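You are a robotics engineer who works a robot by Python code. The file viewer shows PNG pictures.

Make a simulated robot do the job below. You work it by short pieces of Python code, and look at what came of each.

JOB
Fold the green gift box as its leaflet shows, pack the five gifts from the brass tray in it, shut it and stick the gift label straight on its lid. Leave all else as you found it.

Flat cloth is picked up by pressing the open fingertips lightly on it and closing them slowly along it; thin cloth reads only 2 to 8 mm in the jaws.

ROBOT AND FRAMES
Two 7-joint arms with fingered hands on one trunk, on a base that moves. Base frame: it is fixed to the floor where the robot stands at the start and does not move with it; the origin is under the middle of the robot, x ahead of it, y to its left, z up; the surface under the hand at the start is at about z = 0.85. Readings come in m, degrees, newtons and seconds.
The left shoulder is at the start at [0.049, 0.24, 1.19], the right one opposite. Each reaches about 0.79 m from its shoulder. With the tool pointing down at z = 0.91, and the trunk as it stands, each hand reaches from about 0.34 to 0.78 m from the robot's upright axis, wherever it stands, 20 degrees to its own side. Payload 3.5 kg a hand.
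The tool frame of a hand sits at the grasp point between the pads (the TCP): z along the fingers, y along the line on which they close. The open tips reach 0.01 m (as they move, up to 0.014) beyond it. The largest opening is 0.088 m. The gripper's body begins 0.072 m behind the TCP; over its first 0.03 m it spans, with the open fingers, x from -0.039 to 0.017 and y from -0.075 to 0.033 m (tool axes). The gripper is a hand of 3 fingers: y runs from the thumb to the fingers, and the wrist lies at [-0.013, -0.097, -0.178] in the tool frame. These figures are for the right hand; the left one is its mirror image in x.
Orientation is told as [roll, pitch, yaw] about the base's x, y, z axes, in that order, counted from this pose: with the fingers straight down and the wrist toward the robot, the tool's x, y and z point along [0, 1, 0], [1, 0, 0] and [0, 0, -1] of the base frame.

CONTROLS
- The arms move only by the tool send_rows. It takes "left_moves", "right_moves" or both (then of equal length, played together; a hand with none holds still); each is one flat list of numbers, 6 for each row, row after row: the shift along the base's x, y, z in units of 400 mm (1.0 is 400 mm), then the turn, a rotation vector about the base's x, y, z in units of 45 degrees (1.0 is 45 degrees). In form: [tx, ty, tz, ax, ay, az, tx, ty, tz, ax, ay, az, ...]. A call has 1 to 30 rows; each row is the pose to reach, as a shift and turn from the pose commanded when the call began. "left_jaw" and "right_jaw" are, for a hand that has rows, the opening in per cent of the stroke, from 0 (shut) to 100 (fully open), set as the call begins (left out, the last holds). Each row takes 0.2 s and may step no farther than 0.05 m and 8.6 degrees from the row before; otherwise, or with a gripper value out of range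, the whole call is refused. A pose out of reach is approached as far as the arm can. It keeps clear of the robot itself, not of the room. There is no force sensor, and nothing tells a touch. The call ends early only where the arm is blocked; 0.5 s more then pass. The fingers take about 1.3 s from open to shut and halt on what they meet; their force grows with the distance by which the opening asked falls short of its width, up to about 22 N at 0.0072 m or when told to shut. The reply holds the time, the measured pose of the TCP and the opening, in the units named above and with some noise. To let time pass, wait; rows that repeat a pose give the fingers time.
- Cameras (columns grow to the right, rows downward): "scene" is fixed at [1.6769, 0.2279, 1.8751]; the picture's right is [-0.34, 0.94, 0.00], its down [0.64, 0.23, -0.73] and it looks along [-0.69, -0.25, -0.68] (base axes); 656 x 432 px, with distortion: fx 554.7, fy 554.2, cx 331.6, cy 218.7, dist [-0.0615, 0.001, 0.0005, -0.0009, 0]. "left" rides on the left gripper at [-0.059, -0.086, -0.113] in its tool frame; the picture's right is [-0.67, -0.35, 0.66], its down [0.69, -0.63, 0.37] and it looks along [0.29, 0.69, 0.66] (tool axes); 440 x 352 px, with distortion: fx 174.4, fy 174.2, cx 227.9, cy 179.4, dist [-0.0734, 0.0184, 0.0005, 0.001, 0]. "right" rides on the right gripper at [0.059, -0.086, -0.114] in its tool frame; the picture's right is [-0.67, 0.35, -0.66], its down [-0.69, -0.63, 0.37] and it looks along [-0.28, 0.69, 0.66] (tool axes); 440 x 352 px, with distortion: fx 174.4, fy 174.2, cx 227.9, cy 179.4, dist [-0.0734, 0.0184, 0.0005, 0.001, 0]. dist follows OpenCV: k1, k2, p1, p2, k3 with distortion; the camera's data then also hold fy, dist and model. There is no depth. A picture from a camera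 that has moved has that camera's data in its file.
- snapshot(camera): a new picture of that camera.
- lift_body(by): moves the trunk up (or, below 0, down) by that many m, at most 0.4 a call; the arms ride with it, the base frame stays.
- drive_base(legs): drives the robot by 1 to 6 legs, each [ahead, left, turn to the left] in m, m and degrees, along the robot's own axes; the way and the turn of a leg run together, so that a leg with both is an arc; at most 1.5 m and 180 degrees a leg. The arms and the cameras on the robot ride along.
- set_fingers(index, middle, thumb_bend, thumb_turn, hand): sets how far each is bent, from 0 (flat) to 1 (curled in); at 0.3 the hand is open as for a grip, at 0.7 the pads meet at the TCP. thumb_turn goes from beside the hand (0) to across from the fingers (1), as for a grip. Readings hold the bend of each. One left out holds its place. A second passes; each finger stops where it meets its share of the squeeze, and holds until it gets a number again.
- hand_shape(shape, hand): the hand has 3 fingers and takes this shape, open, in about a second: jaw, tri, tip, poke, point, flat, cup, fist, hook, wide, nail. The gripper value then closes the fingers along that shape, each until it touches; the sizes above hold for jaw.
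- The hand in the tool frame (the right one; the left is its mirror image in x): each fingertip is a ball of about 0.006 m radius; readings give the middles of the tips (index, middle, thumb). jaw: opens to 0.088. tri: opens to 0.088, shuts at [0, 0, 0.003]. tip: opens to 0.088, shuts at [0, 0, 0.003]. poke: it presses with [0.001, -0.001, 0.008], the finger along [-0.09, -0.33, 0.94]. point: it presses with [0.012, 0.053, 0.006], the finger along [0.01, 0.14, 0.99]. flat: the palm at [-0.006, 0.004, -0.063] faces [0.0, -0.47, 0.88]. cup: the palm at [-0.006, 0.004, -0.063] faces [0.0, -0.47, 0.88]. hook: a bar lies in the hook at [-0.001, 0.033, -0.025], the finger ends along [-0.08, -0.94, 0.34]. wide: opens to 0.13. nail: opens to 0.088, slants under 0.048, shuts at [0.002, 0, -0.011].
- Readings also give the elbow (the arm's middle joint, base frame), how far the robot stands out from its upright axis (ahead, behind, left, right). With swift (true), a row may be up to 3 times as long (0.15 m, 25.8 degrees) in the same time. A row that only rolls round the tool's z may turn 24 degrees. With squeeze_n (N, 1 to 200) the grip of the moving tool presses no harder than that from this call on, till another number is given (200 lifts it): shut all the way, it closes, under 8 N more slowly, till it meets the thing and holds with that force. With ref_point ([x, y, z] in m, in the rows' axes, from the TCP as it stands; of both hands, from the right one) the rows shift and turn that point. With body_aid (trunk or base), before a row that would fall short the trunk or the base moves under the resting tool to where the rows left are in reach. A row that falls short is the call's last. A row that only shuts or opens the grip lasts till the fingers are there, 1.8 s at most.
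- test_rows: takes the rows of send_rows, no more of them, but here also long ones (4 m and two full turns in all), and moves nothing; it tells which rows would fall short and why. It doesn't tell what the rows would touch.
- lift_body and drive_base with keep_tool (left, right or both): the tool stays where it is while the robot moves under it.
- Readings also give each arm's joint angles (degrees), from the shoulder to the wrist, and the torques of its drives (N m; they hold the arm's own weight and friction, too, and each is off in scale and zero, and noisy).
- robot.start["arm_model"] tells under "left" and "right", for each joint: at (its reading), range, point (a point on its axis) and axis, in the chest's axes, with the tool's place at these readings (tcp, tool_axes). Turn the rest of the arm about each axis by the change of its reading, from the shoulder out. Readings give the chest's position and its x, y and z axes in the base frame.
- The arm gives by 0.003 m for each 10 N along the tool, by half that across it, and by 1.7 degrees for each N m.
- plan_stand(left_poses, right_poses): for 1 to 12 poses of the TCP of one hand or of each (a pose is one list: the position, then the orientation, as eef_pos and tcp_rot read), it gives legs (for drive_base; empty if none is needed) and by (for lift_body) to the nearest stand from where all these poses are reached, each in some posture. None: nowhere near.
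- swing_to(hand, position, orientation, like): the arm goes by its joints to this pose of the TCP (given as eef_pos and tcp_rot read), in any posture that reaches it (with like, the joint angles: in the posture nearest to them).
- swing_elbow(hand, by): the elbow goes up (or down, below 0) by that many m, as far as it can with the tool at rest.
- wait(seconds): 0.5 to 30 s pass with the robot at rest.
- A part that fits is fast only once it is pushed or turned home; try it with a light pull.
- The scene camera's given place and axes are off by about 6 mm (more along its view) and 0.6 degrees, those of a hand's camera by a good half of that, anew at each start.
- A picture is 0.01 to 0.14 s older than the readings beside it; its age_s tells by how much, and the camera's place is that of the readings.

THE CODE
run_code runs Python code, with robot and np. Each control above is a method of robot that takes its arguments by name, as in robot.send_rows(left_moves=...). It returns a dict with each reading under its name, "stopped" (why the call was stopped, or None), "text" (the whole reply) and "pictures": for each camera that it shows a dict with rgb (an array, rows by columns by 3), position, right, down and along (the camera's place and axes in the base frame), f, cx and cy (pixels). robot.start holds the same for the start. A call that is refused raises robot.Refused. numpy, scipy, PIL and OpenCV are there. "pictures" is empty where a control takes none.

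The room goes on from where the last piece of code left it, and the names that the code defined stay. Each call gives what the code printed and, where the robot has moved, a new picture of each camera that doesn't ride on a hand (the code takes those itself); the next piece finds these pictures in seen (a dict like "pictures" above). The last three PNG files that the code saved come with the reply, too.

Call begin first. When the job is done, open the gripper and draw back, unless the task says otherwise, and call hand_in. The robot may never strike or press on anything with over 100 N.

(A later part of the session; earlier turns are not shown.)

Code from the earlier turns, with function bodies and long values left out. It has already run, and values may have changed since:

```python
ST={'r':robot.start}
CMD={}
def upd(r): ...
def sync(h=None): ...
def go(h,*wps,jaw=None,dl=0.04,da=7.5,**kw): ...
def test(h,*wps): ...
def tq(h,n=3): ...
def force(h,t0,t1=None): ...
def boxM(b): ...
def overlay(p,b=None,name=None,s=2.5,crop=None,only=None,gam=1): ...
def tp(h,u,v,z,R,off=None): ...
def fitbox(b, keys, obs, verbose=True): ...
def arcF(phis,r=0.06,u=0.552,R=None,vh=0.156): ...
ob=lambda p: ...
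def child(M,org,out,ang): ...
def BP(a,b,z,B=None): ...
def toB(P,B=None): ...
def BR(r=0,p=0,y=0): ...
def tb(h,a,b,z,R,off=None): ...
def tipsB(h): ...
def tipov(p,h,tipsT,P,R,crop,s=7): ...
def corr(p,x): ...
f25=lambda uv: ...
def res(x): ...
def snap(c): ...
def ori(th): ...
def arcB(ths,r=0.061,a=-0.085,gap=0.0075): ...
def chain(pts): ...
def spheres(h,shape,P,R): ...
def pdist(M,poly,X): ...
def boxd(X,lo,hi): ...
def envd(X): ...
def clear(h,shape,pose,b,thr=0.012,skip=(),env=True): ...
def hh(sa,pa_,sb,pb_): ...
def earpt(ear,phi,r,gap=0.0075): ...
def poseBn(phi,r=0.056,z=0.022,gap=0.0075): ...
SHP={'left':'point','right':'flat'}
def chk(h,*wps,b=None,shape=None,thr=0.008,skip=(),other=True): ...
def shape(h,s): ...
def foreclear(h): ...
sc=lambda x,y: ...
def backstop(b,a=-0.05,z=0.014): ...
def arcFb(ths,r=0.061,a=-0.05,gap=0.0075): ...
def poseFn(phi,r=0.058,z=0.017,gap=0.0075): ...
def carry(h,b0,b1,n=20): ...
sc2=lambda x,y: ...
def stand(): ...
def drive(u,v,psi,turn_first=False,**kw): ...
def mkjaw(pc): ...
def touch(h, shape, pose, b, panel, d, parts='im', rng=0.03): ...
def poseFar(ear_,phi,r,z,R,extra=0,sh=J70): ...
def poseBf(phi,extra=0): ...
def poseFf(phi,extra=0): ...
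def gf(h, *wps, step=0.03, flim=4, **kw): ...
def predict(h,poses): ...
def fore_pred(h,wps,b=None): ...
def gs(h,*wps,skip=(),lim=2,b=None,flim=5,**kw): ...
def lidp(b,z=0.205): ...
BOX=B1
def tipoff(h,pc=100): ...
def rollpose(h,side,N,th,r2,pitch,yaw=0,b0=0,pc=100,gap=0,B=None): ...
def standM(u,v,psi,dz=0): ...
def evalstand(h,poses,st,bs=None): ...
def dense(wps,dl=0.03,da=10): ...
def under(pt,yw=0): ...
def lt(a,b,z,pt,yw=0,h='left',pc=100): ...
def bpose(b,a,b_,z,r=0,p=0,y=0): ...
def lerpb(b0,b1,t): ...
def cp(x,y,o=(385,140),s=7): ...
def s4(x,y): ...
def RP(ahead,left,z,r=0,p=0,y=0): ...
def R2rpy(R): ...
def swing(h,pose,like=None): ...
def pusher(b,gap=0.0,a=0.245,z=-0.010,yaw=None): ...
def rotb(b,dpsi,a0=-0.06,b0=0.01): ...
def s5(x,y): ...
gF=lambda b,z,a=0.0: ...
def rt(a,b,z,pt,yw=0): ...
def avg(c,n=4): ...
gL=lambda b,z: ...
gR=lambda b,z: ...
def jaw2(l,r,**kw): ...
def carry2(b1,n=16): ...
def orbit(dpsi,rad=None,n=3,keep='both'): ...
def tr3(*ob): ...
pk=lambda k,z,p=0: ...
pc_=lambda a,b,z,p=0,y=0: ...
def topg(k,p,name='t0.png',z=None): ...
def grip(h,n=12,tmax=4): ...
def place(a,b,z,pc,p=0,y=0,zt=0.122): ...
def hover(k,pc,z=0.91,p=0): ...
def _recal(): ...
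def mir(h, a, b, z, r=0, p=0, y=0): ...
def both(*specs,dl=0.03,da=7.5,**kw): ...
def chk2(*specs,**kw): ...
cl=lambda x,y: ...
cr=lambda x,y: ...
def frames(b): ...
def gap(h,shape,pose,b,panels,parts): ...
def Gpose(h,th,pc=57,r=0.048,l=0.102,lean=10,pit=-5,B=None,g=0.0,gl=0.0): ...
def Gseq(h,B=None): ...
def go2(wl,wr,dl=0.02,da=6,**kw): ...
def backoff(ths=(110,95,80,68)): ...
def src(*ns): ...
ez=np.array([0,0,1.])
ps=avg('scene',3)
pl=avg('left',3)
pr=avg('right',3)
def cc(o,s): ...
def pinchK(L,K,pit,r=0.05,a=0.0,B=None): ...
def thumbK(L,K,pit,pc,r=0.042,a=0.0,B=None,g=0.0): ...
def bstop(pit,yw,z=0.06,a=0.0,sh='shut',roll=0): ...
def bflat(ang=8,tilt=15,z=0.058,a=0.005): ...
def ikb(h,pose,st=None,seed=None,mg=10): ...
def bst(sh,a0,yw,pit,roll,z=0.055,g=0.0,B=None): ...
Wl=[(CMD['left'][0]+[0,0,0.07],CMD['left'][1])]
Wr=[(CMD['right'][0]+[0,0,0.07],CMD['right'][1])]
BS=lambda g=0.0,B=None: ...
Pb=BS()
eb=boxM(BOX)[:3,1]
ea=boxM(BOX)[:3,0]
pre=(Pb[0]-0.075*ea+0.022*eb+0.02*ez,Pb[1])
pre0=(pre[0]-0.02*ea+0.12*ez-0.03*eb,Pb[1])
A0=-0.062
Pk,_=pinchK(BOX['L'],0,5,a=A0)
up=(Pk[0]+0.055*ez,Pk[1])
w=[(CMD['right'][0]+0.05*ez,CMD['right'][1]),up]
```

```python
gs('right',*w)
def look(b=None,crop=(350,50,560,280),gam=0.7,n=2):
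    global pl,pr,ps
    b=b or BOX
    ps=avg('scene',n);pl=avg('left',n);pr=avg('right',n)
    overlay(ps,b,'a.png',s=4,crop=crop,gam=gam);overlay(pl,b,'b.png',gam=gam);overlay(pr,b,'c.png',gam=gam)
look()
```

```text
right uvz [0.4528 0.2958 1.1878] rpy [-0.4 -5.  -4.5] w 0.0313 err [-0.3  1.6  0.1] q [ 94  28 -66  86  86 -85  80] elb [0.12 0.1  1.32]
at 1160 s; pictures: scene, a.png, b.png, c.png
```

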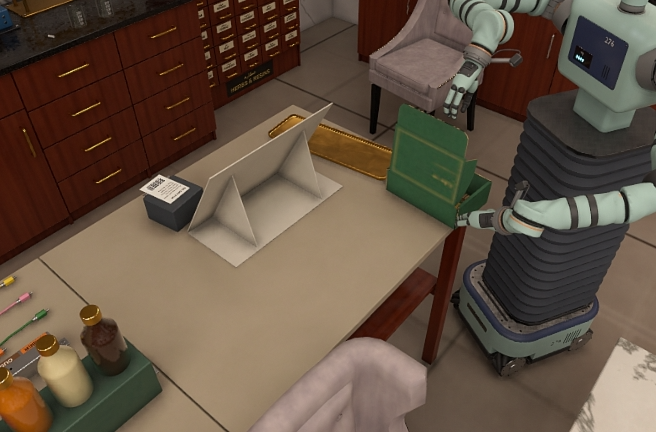

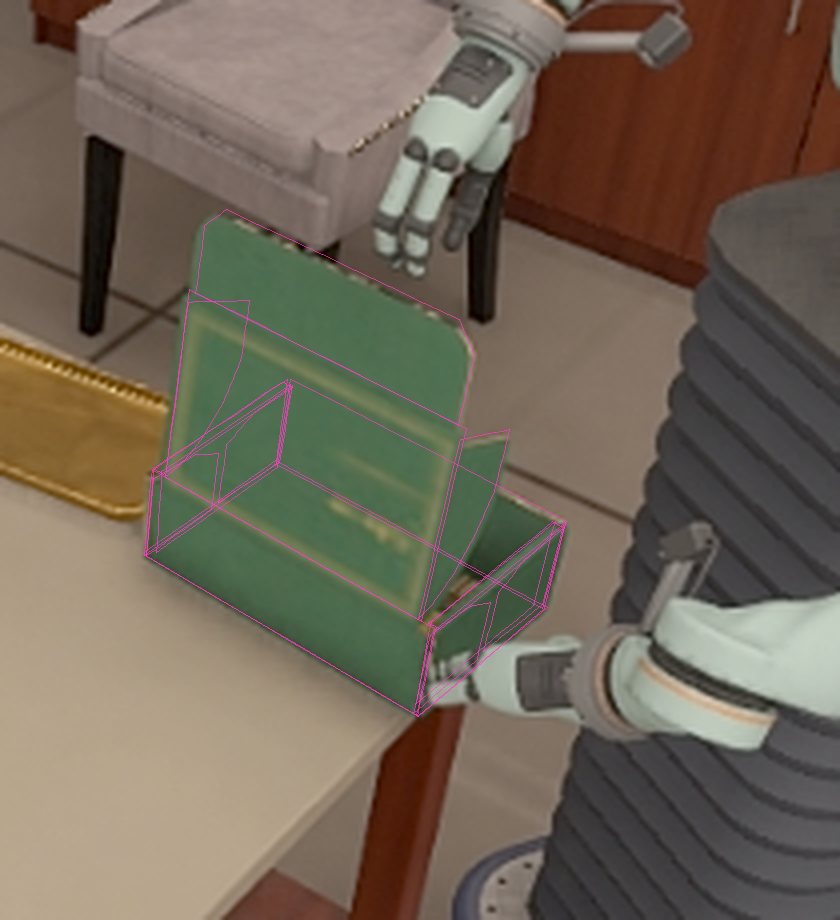

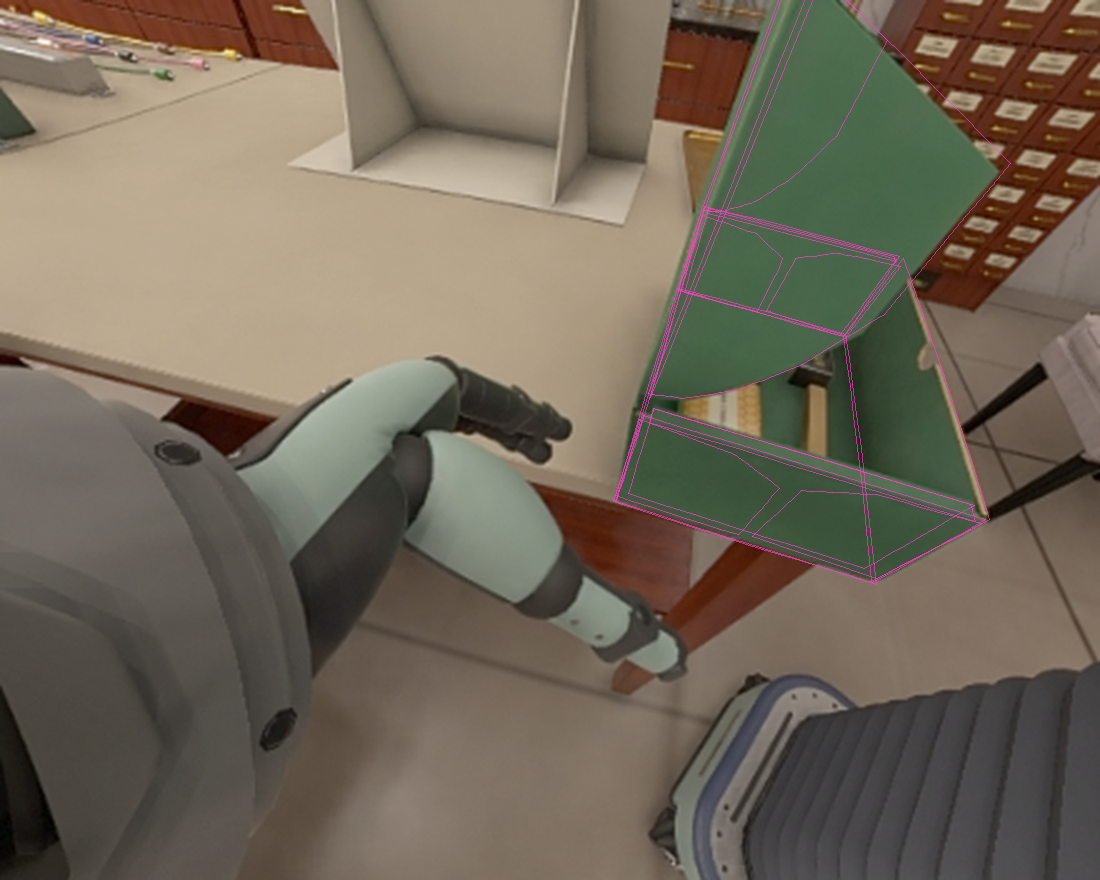

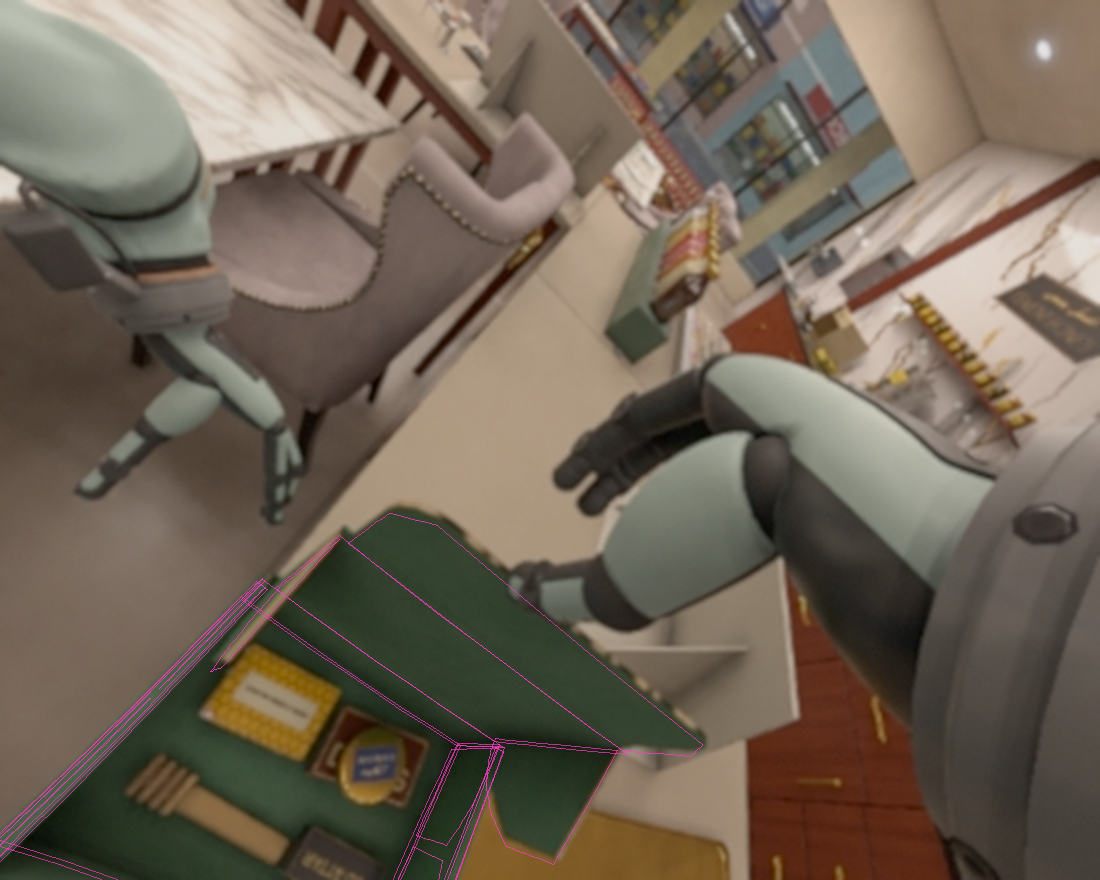

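```python
BOX['L']=2.0
gs('left',BS(0.02),BS(0.002),skip=(('i','B'),('m','B')),dl=0.015)
Pk,_=pinchK(BOX['L'],0,5,a=A0,r=0.049)
gs('right',(Pk[0]+0.03*ez,Pk[1]),Pk,dl=0.012)
look()
```

```text
left uvz [0.4527 0.3409 0.9182] rpy [-45.1  11.8 -56.5] w 0.0877 err [ 0.  -0.7 -0.9] q [ 50  42 -58  67 126 -56  17] elb [0.37 0.7  1.14]
right uvz [0.4562 0.2928 1.1323] rpy [-0.1 -5.1 -4.6] w 0.0313 err [-0.2 -1.1  0.4] q [ 88  27 -69  86  77 -80  80] elb [0.12 0.1  1.29]
at 1165 s; pictures: scene, a.png, b.png, c.png
```

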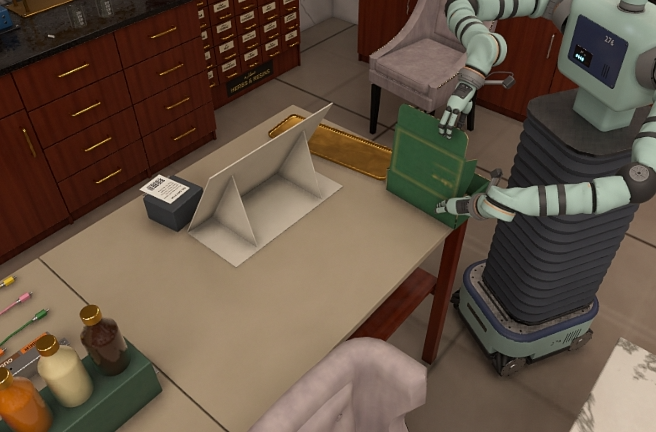

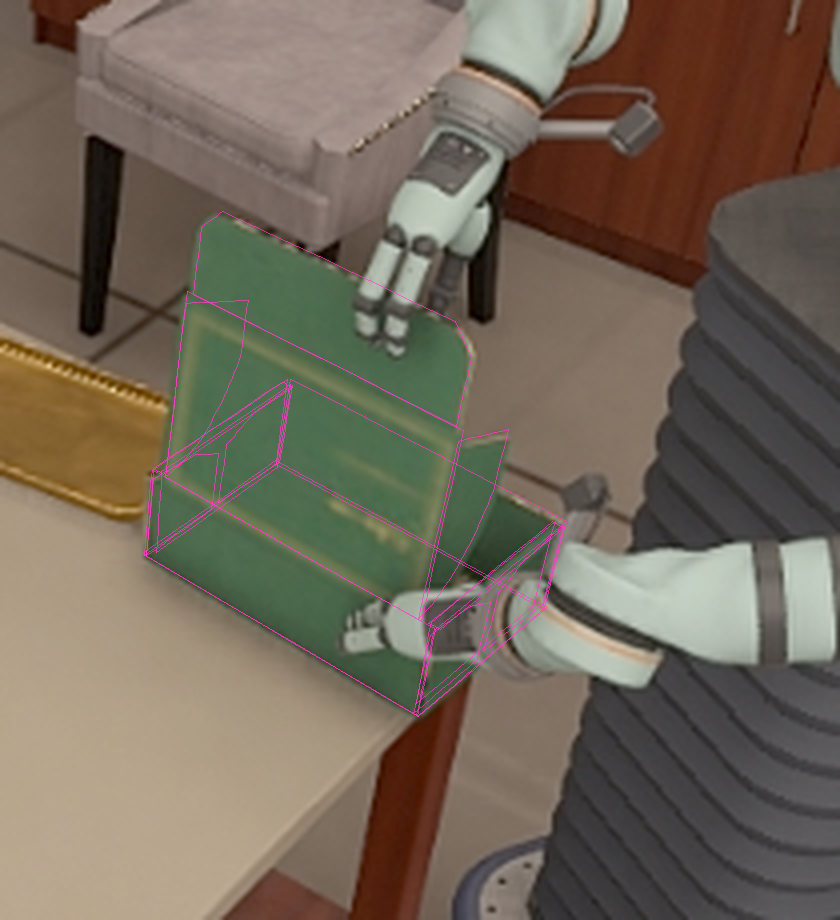

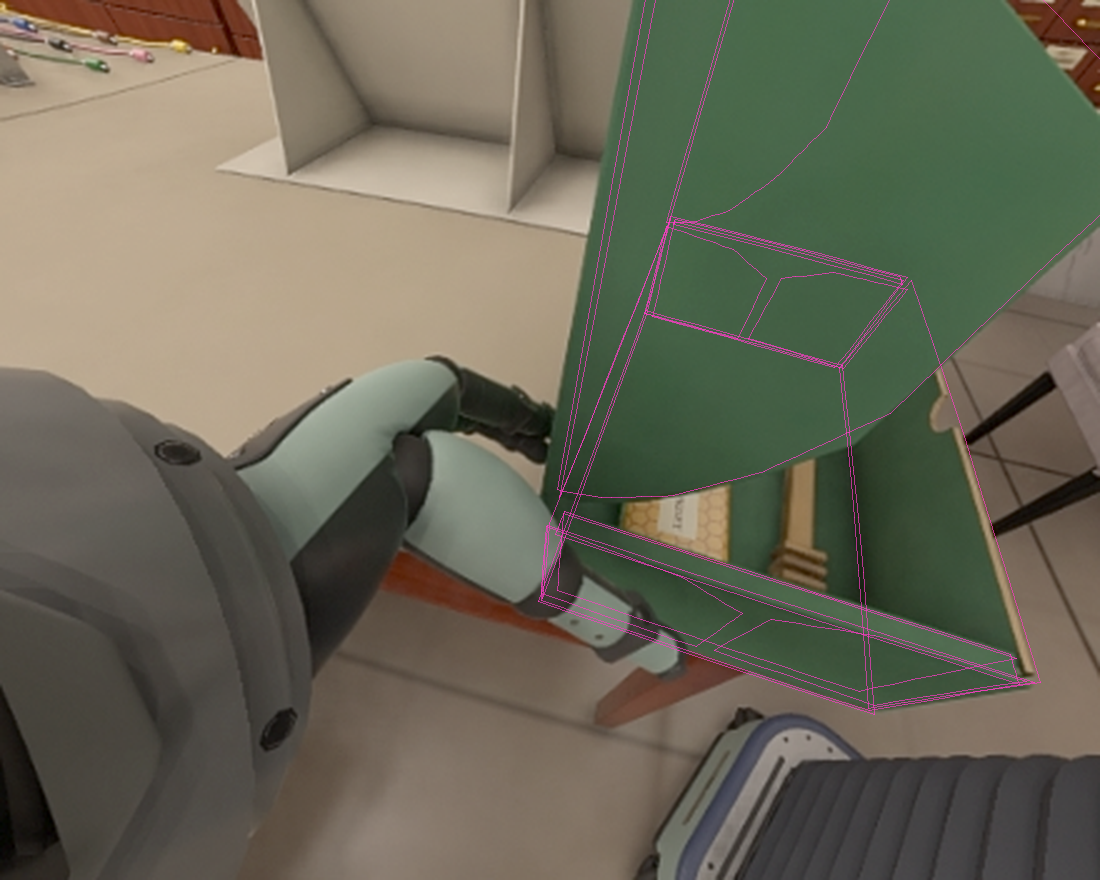

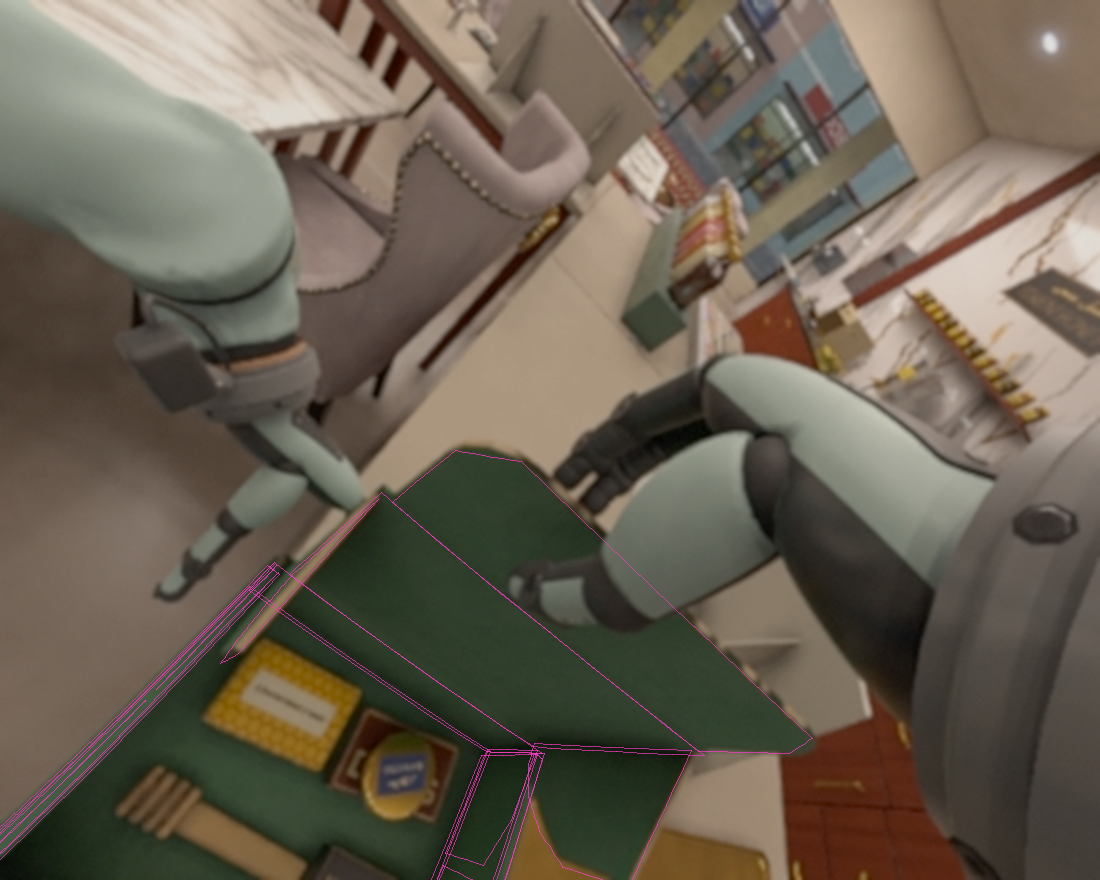

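```python
grip('right',22);SHP['right']='shut'
t0r=tq('right');t0l=tq('left')
seq=[pinchK(L,K,p,a=A0,r=0.049)[0] for L,K,p in ((5,5,16),(6,15,28),(7,25,38),(7,35,46))]
go('right',*seq,dl=0.006,da=3)
print(force('right',t0r),force('left',t0l))
look(dict(BOX,L=7,K=35))
```

```text
grip 0.0 [[0.0053, 0.0022, 0.0021], [-0.0093, 0.0043, 0.0031], [0.0004, -0.0064, 0.0018]]
right uvz [0.4077 0.2979 1.1211] rpy [ -0.1 -45.9  -4.5] w 0.0 err [-2.8  0.2  3.7] q [ 66  34 -73 116  11 -81 109] elb [0.06 0.06 1.18]
[ -2.92185662   0.81485016 -10.1816422 ] [ 0.02769548 -1.89356091 -1.10363094]
at 1175 s; pictures: scene, a.png, b.png, c.png
```

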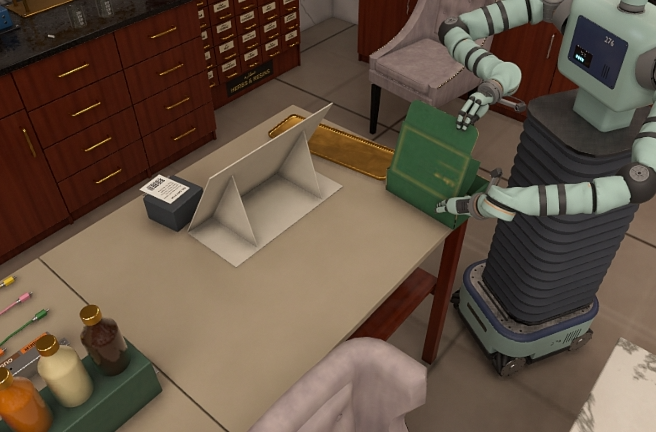

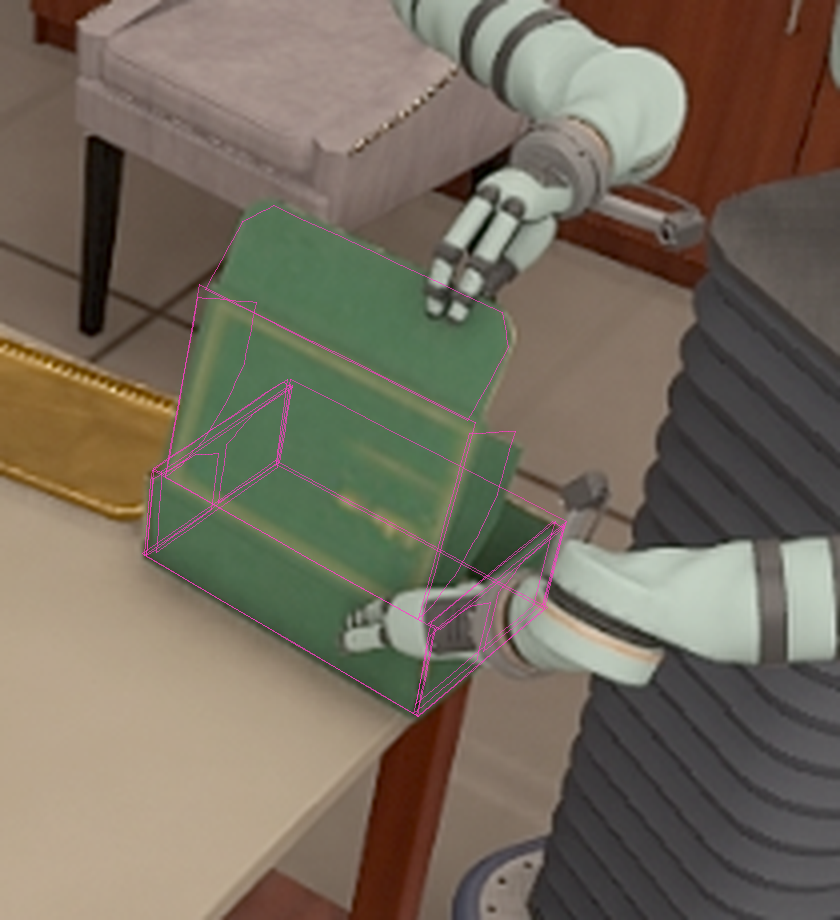

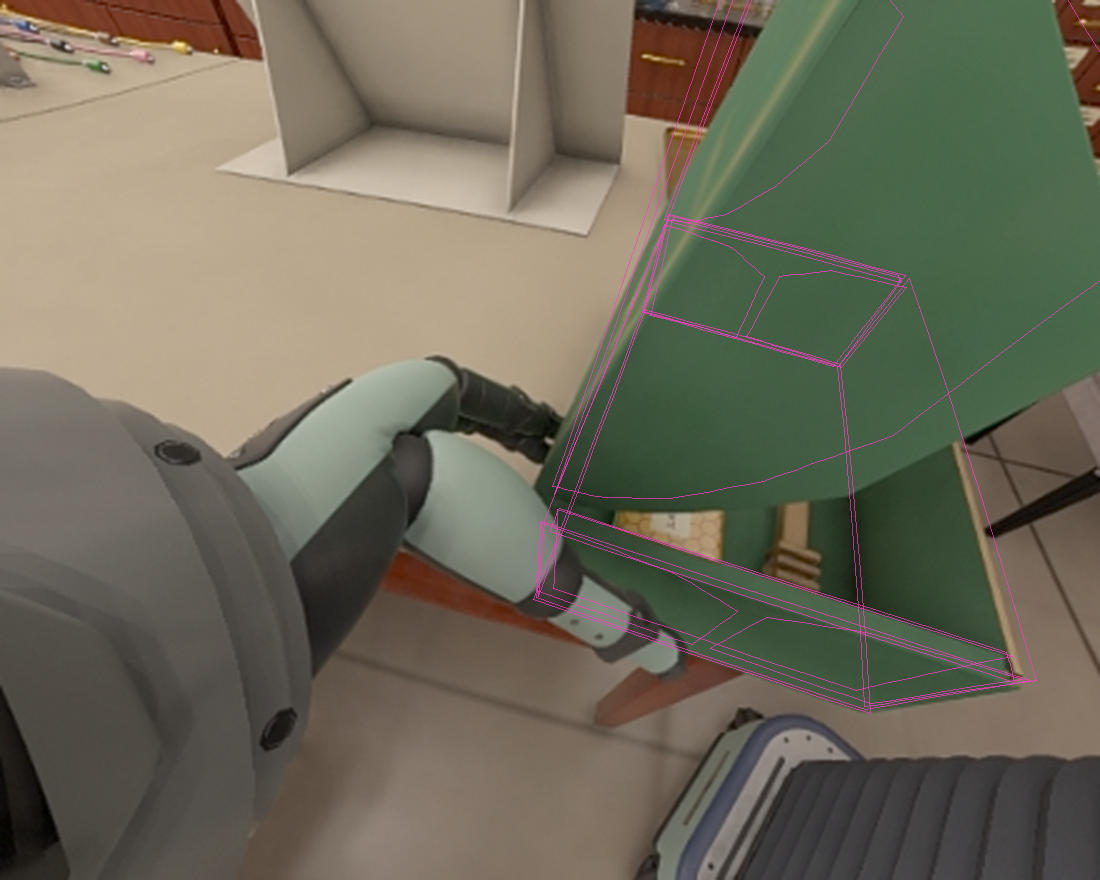

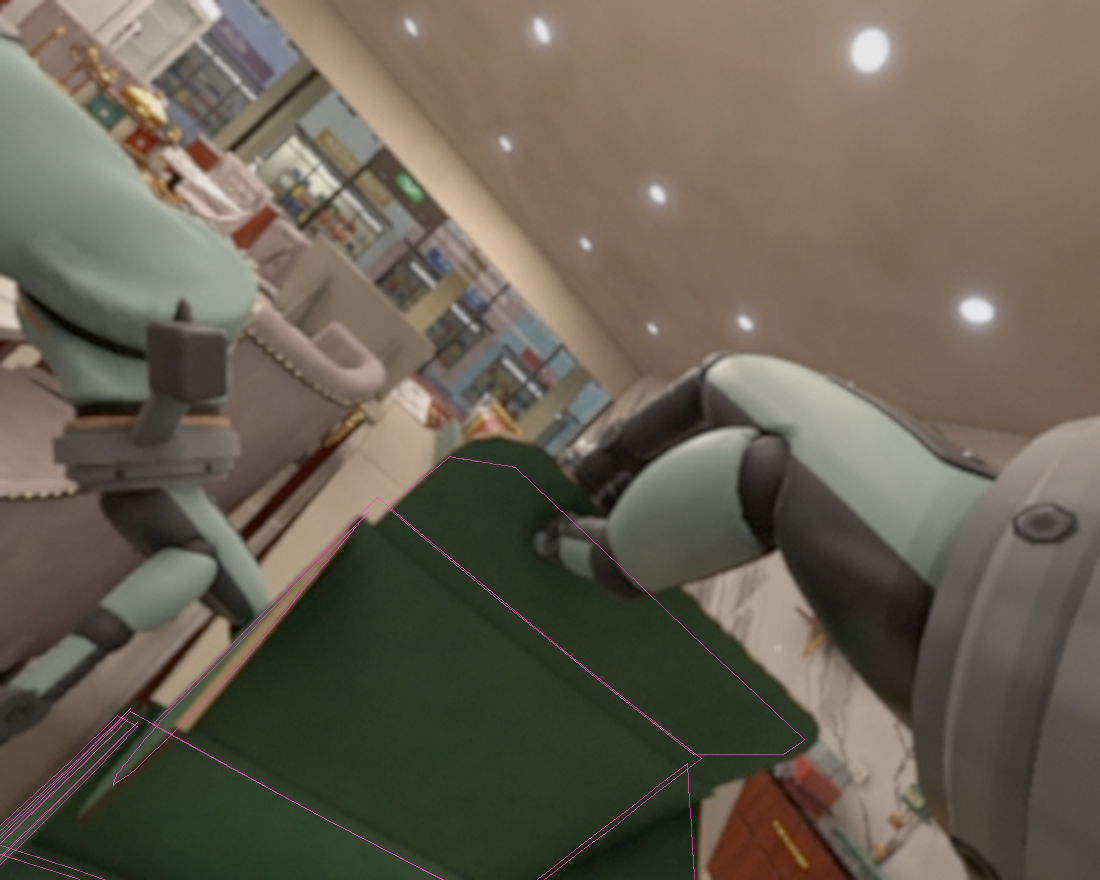

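```python
seq=[pinchK(L,K,p,a=A0,r=0.049)[0] for L,K,p in ((5,45,53),(4,55,60),(4,62,62))]
go('right',*seq,dl=0.005,da=3)
print(force('right',t0r),force('left',t0l))
look(dict(BOX,L=6,K=55),n=1)
```

```text
right uvz [0.4025 0.2954 1.1049] rpy [ -0.5 -62.4  -4. ] w 0.001 err [-3.4 -2.6  3.9] q [ 59  32 -79 112 -20 -79 122] elb [0.04 0.06 1.14]
[ -4.16624322   2.36618015 -13.66024045] [-4.88616115  1.57038285  0.77201348]
at 1178 s; pictures: scene, a.png, b.png, c.png
```

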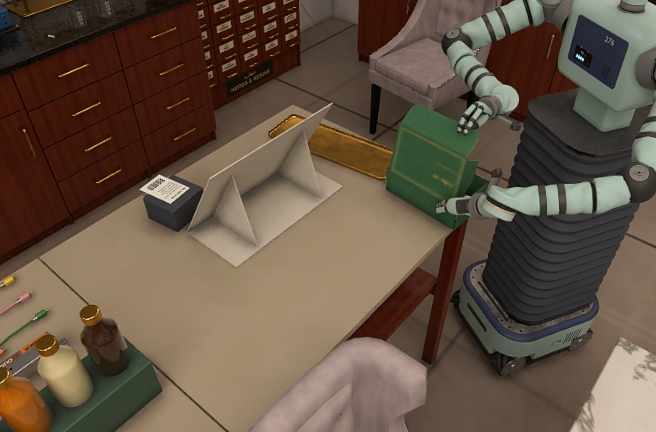

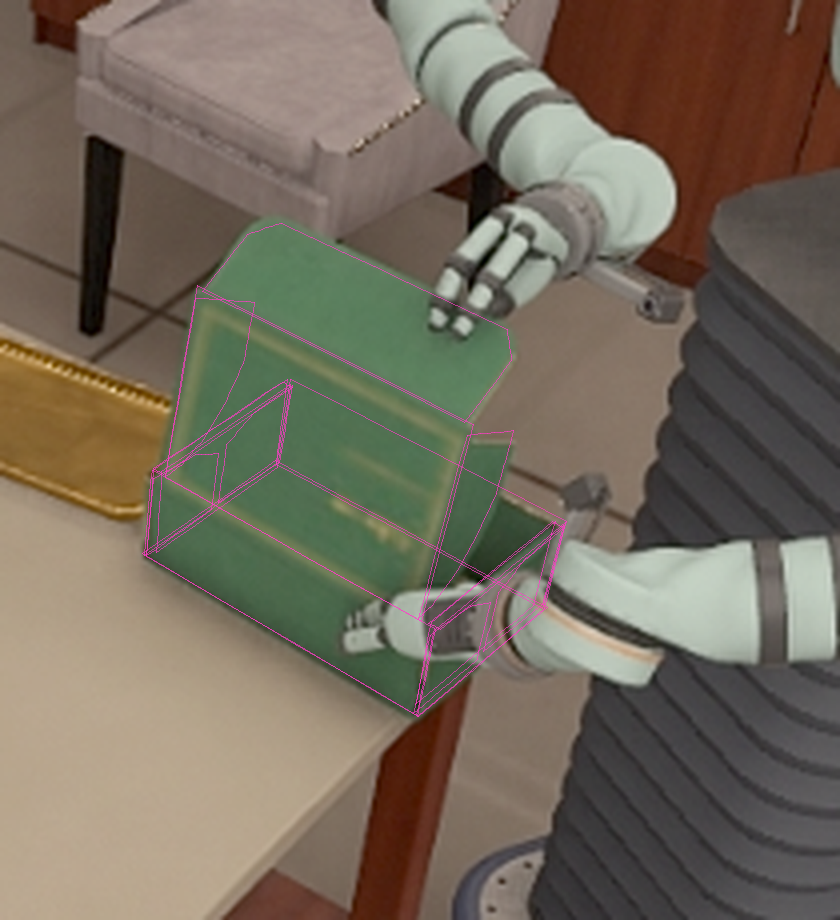

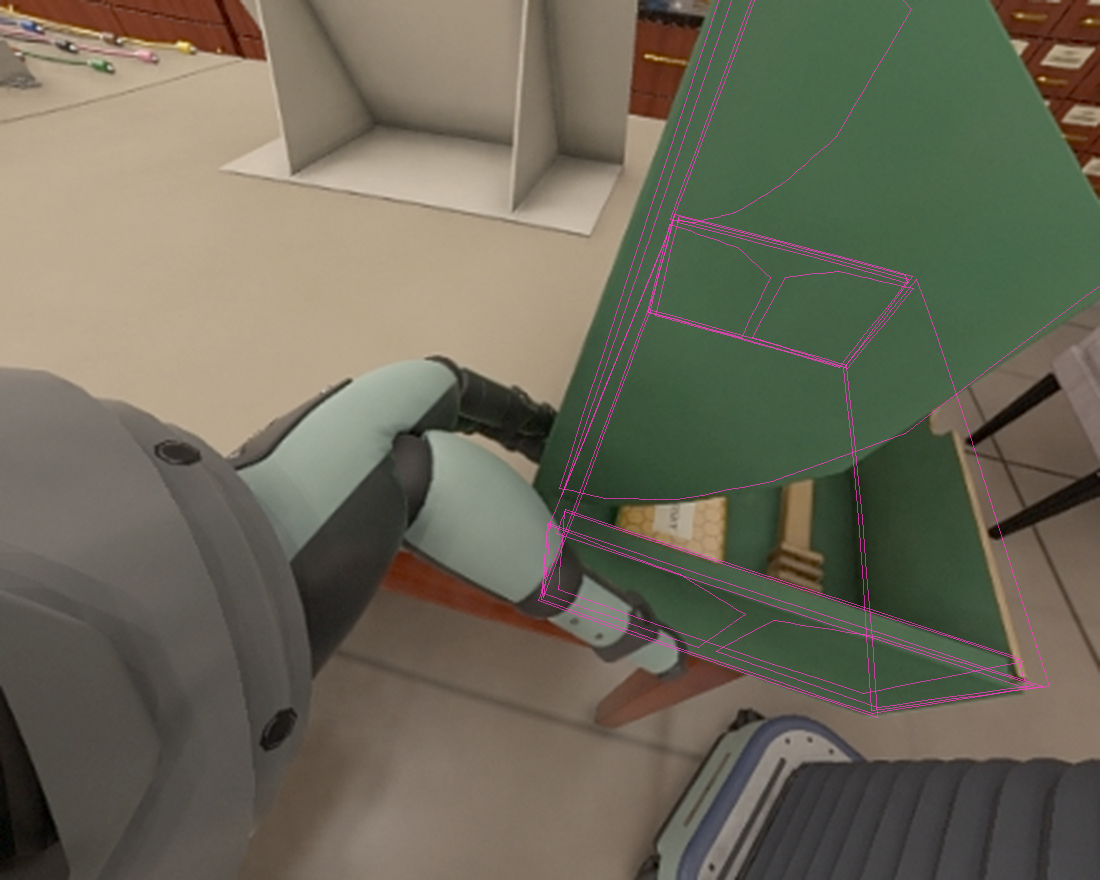

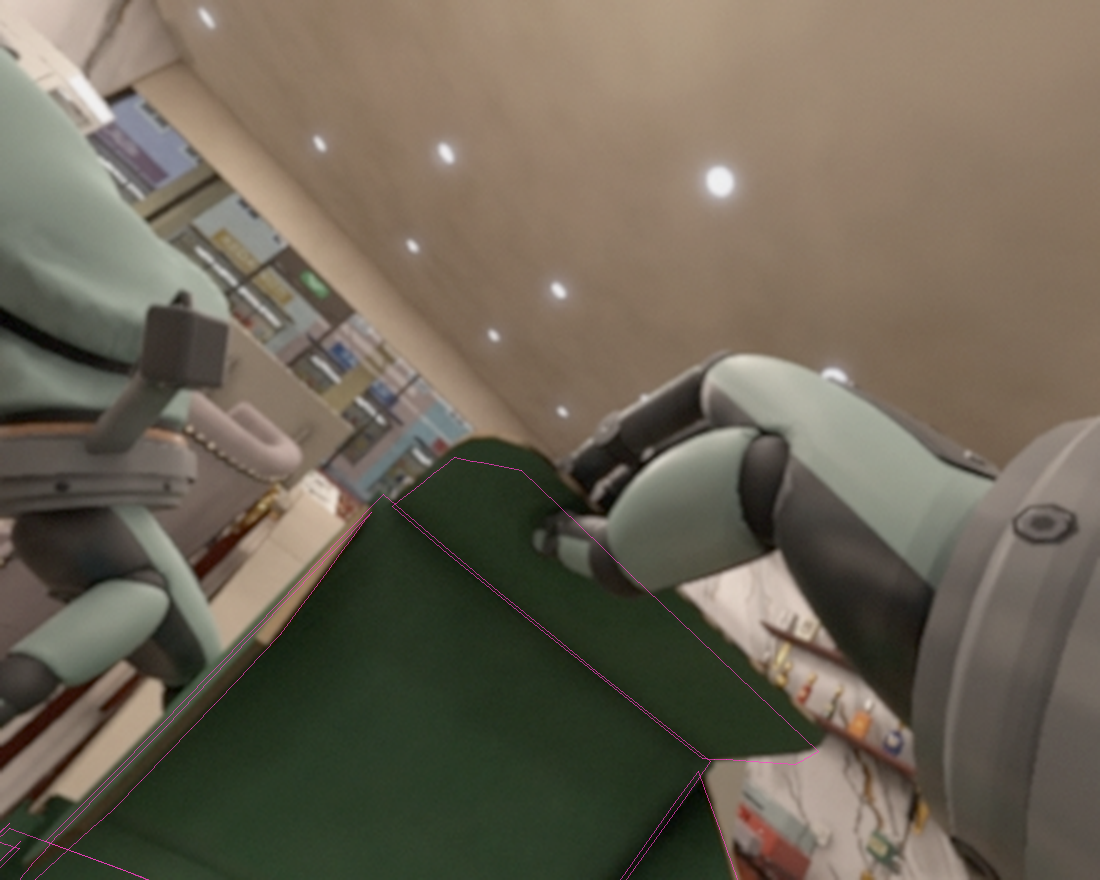

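```python
seq=[pinchK(L,K,p,a=A0,r=0.049)[0] for L,K,p in ((4,72,67),(4,82,70))]
seq2=[pinchK(L,K,p,a=A0,r=0.05)[0] for L,K,p in ((5,95,72),(6,108,72))]
print(chk('right',*seq,*seq2,b=dict(BOX,L=6,K=90),skip=('K',)),fore_pred('right',seq+seq2))
go('right',*seq,dl=0.005,da=3)
print(ST['r']['right_bend'])
upd(robot.set_fingers(thumb_bend=0.35,hand='right'))
print(np.round(ST['r']['right_fingertips'],4),force('right',t0r))
look(dict(BOX,L=6,K=72),n=1)
```

```text
{} ({}, array([0.03, 0.08, 1.1 ]), array([ 53.,  28., -84., 101., -41., -81., 136.]))
right uvz [0.3993 0.2983 1.0874] rpy [ -1.  -70.3  -3.5] w 0.0 err [-2.3 -0.1  3.3] q [ 54  30 -82 106 -35 -80 130] elb [0.03 0.07 1.12]
[0.71, 0.71, 0.69, 1.0]
[[ 0.0021  0.0049  0.0023]
 [-0.0099  0.0036  0.003 ]
 [-0.005  -0.0437  0.0012]] [-11.73454868   2.36605671  -5.99246723]
at 1180 s; pictures: scene, a.png, b.png, c.png
```

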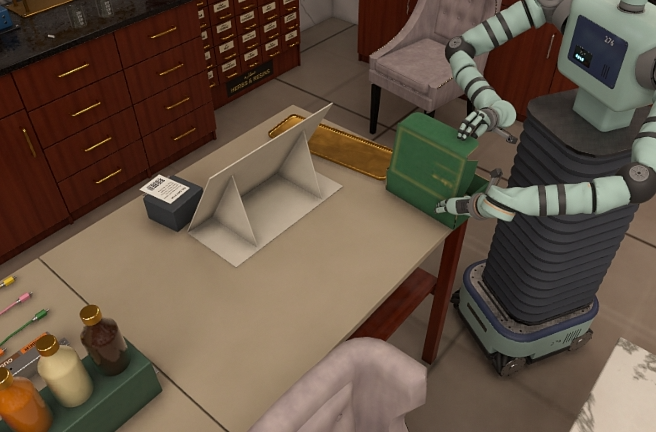

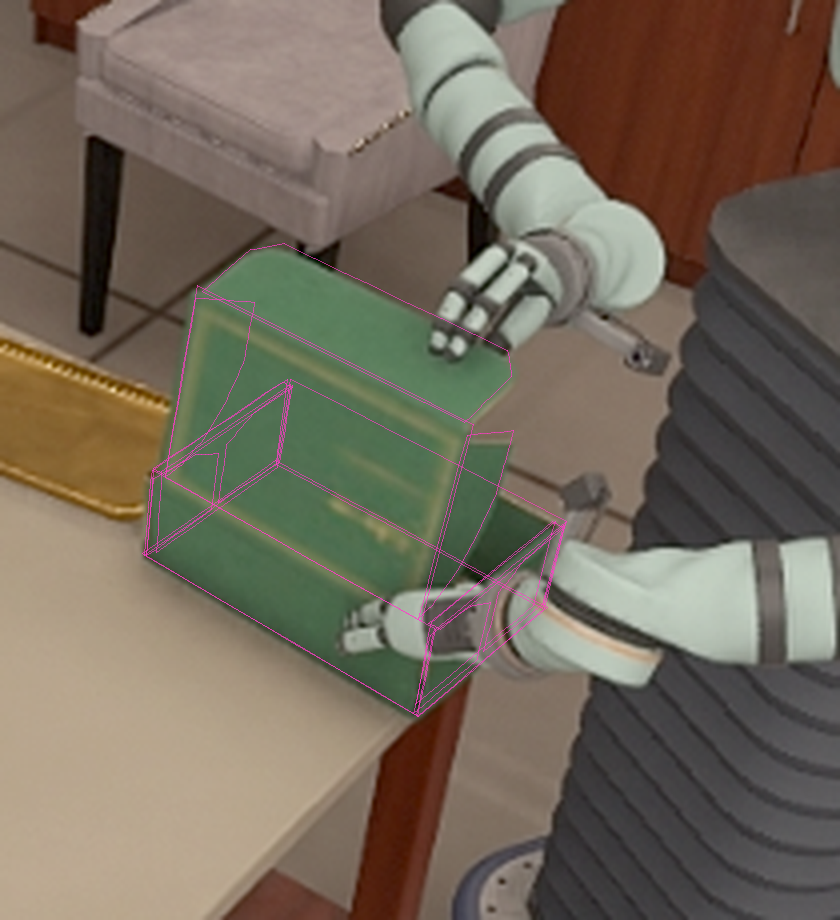

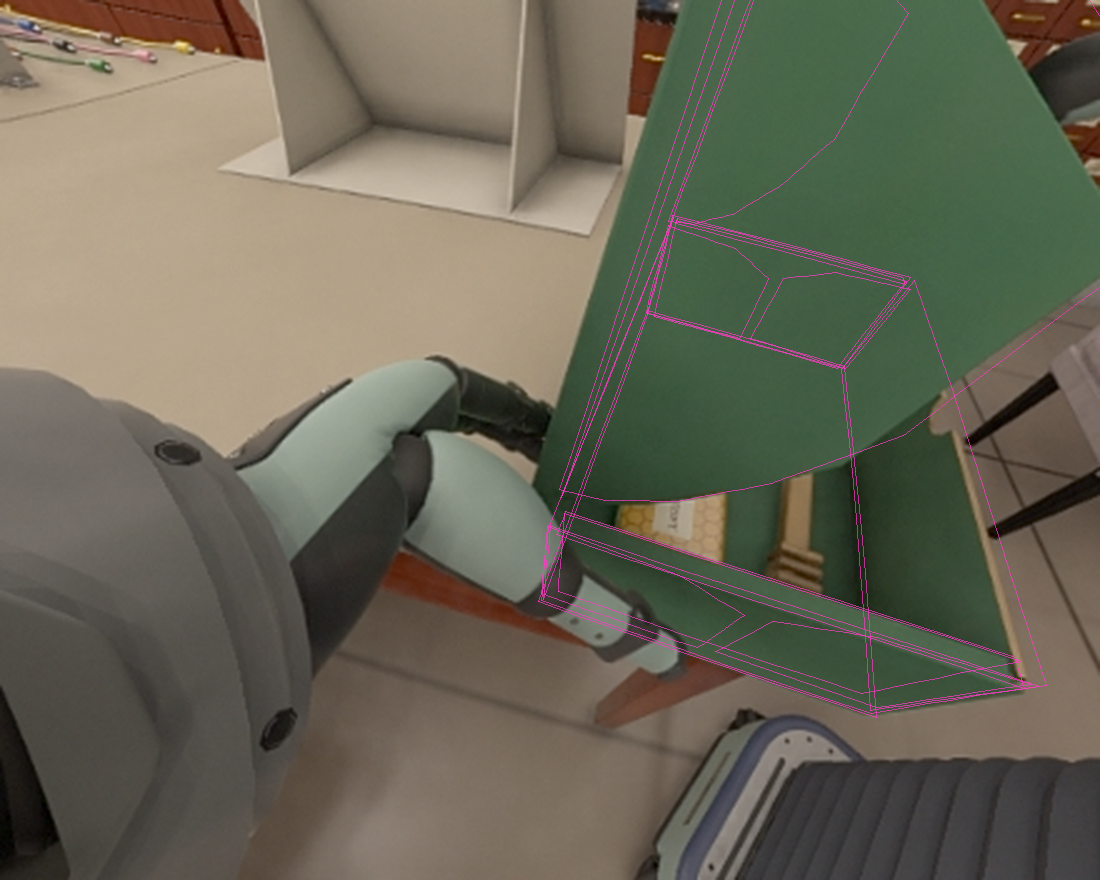

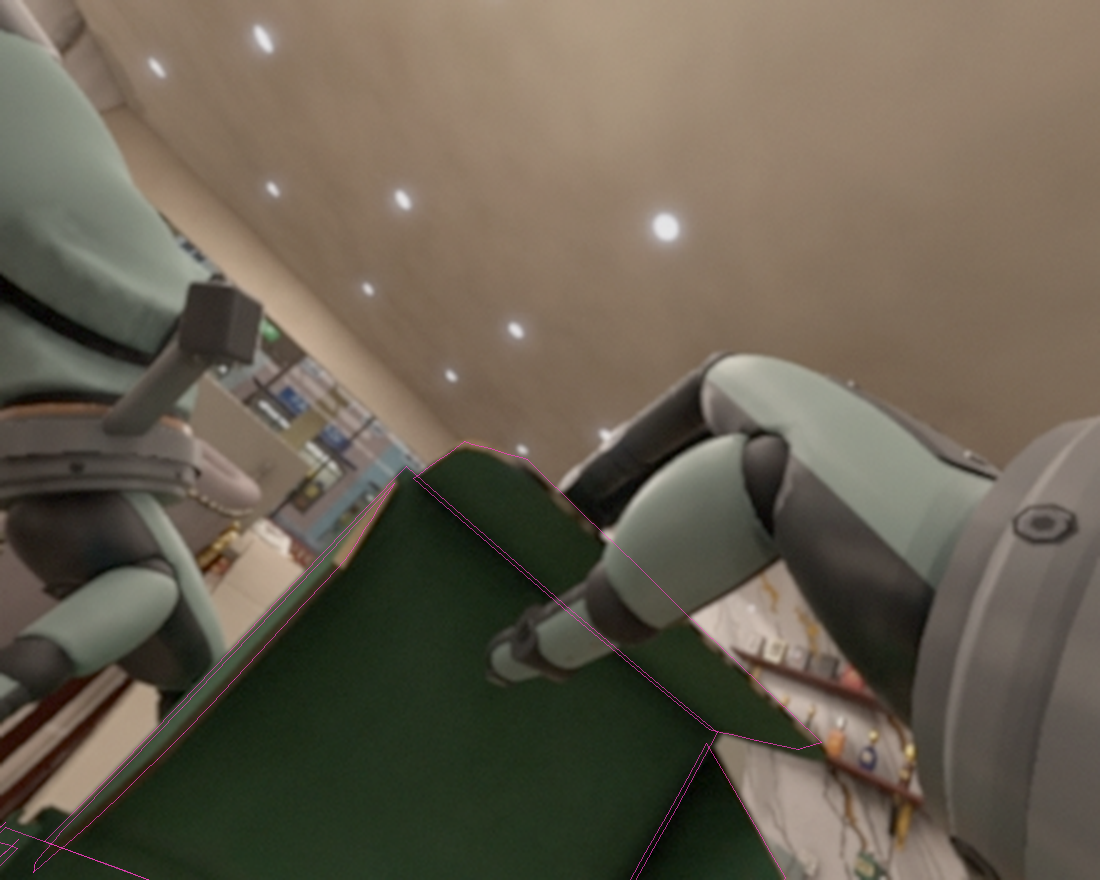

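```python
go('right',*seq2,dl=0.005,da=3)
pmid=snap('scene');pmr=snap('right')
upd(robot.wait(seconds=1.0))
back=[pinchK(L,K,p,a=A0,r=0.05)[0] for L,K,p in ((5,85,70),(5,65,62),(5,50,55))]
go('right',*back,dl=0.008,da=4)
ps=snap('scene')
overlay(pmid,dict(BOX,L=6,K=101),'a.png',s=4,crop=(350,70,560,260),gam=0.7)
overlay(ps,dict(BOX,L=5,K=62),'b.png',s=4,crop=(350,70,560,260),gam=0.7)
pr=snap('right');overlay(pr,dict(BOX,L=5,K=62),'c.png',gam=0.6)
```

```text
right uvz [0.3976 0.2967 1.0619] rpy [ -0.8 -72.   -3.7] w 0.0331 err [-1.9 -1.8  2.1] q [ 52  28 -84 102 -41 -81 135] elb [0.03 0.08 1.1 ]
right uvz [0.4054 0.2966 1.1088] rpy [ -0.  -55.1  -4.9] w 0.0332 err [-1.8 -1.4 -1. ] q [ 60  32 -76 114  -7 -79 114] elb [0.04 0.06 1.15]
at 1185 s; pictures: scene, a.png, b.png, c.png
```

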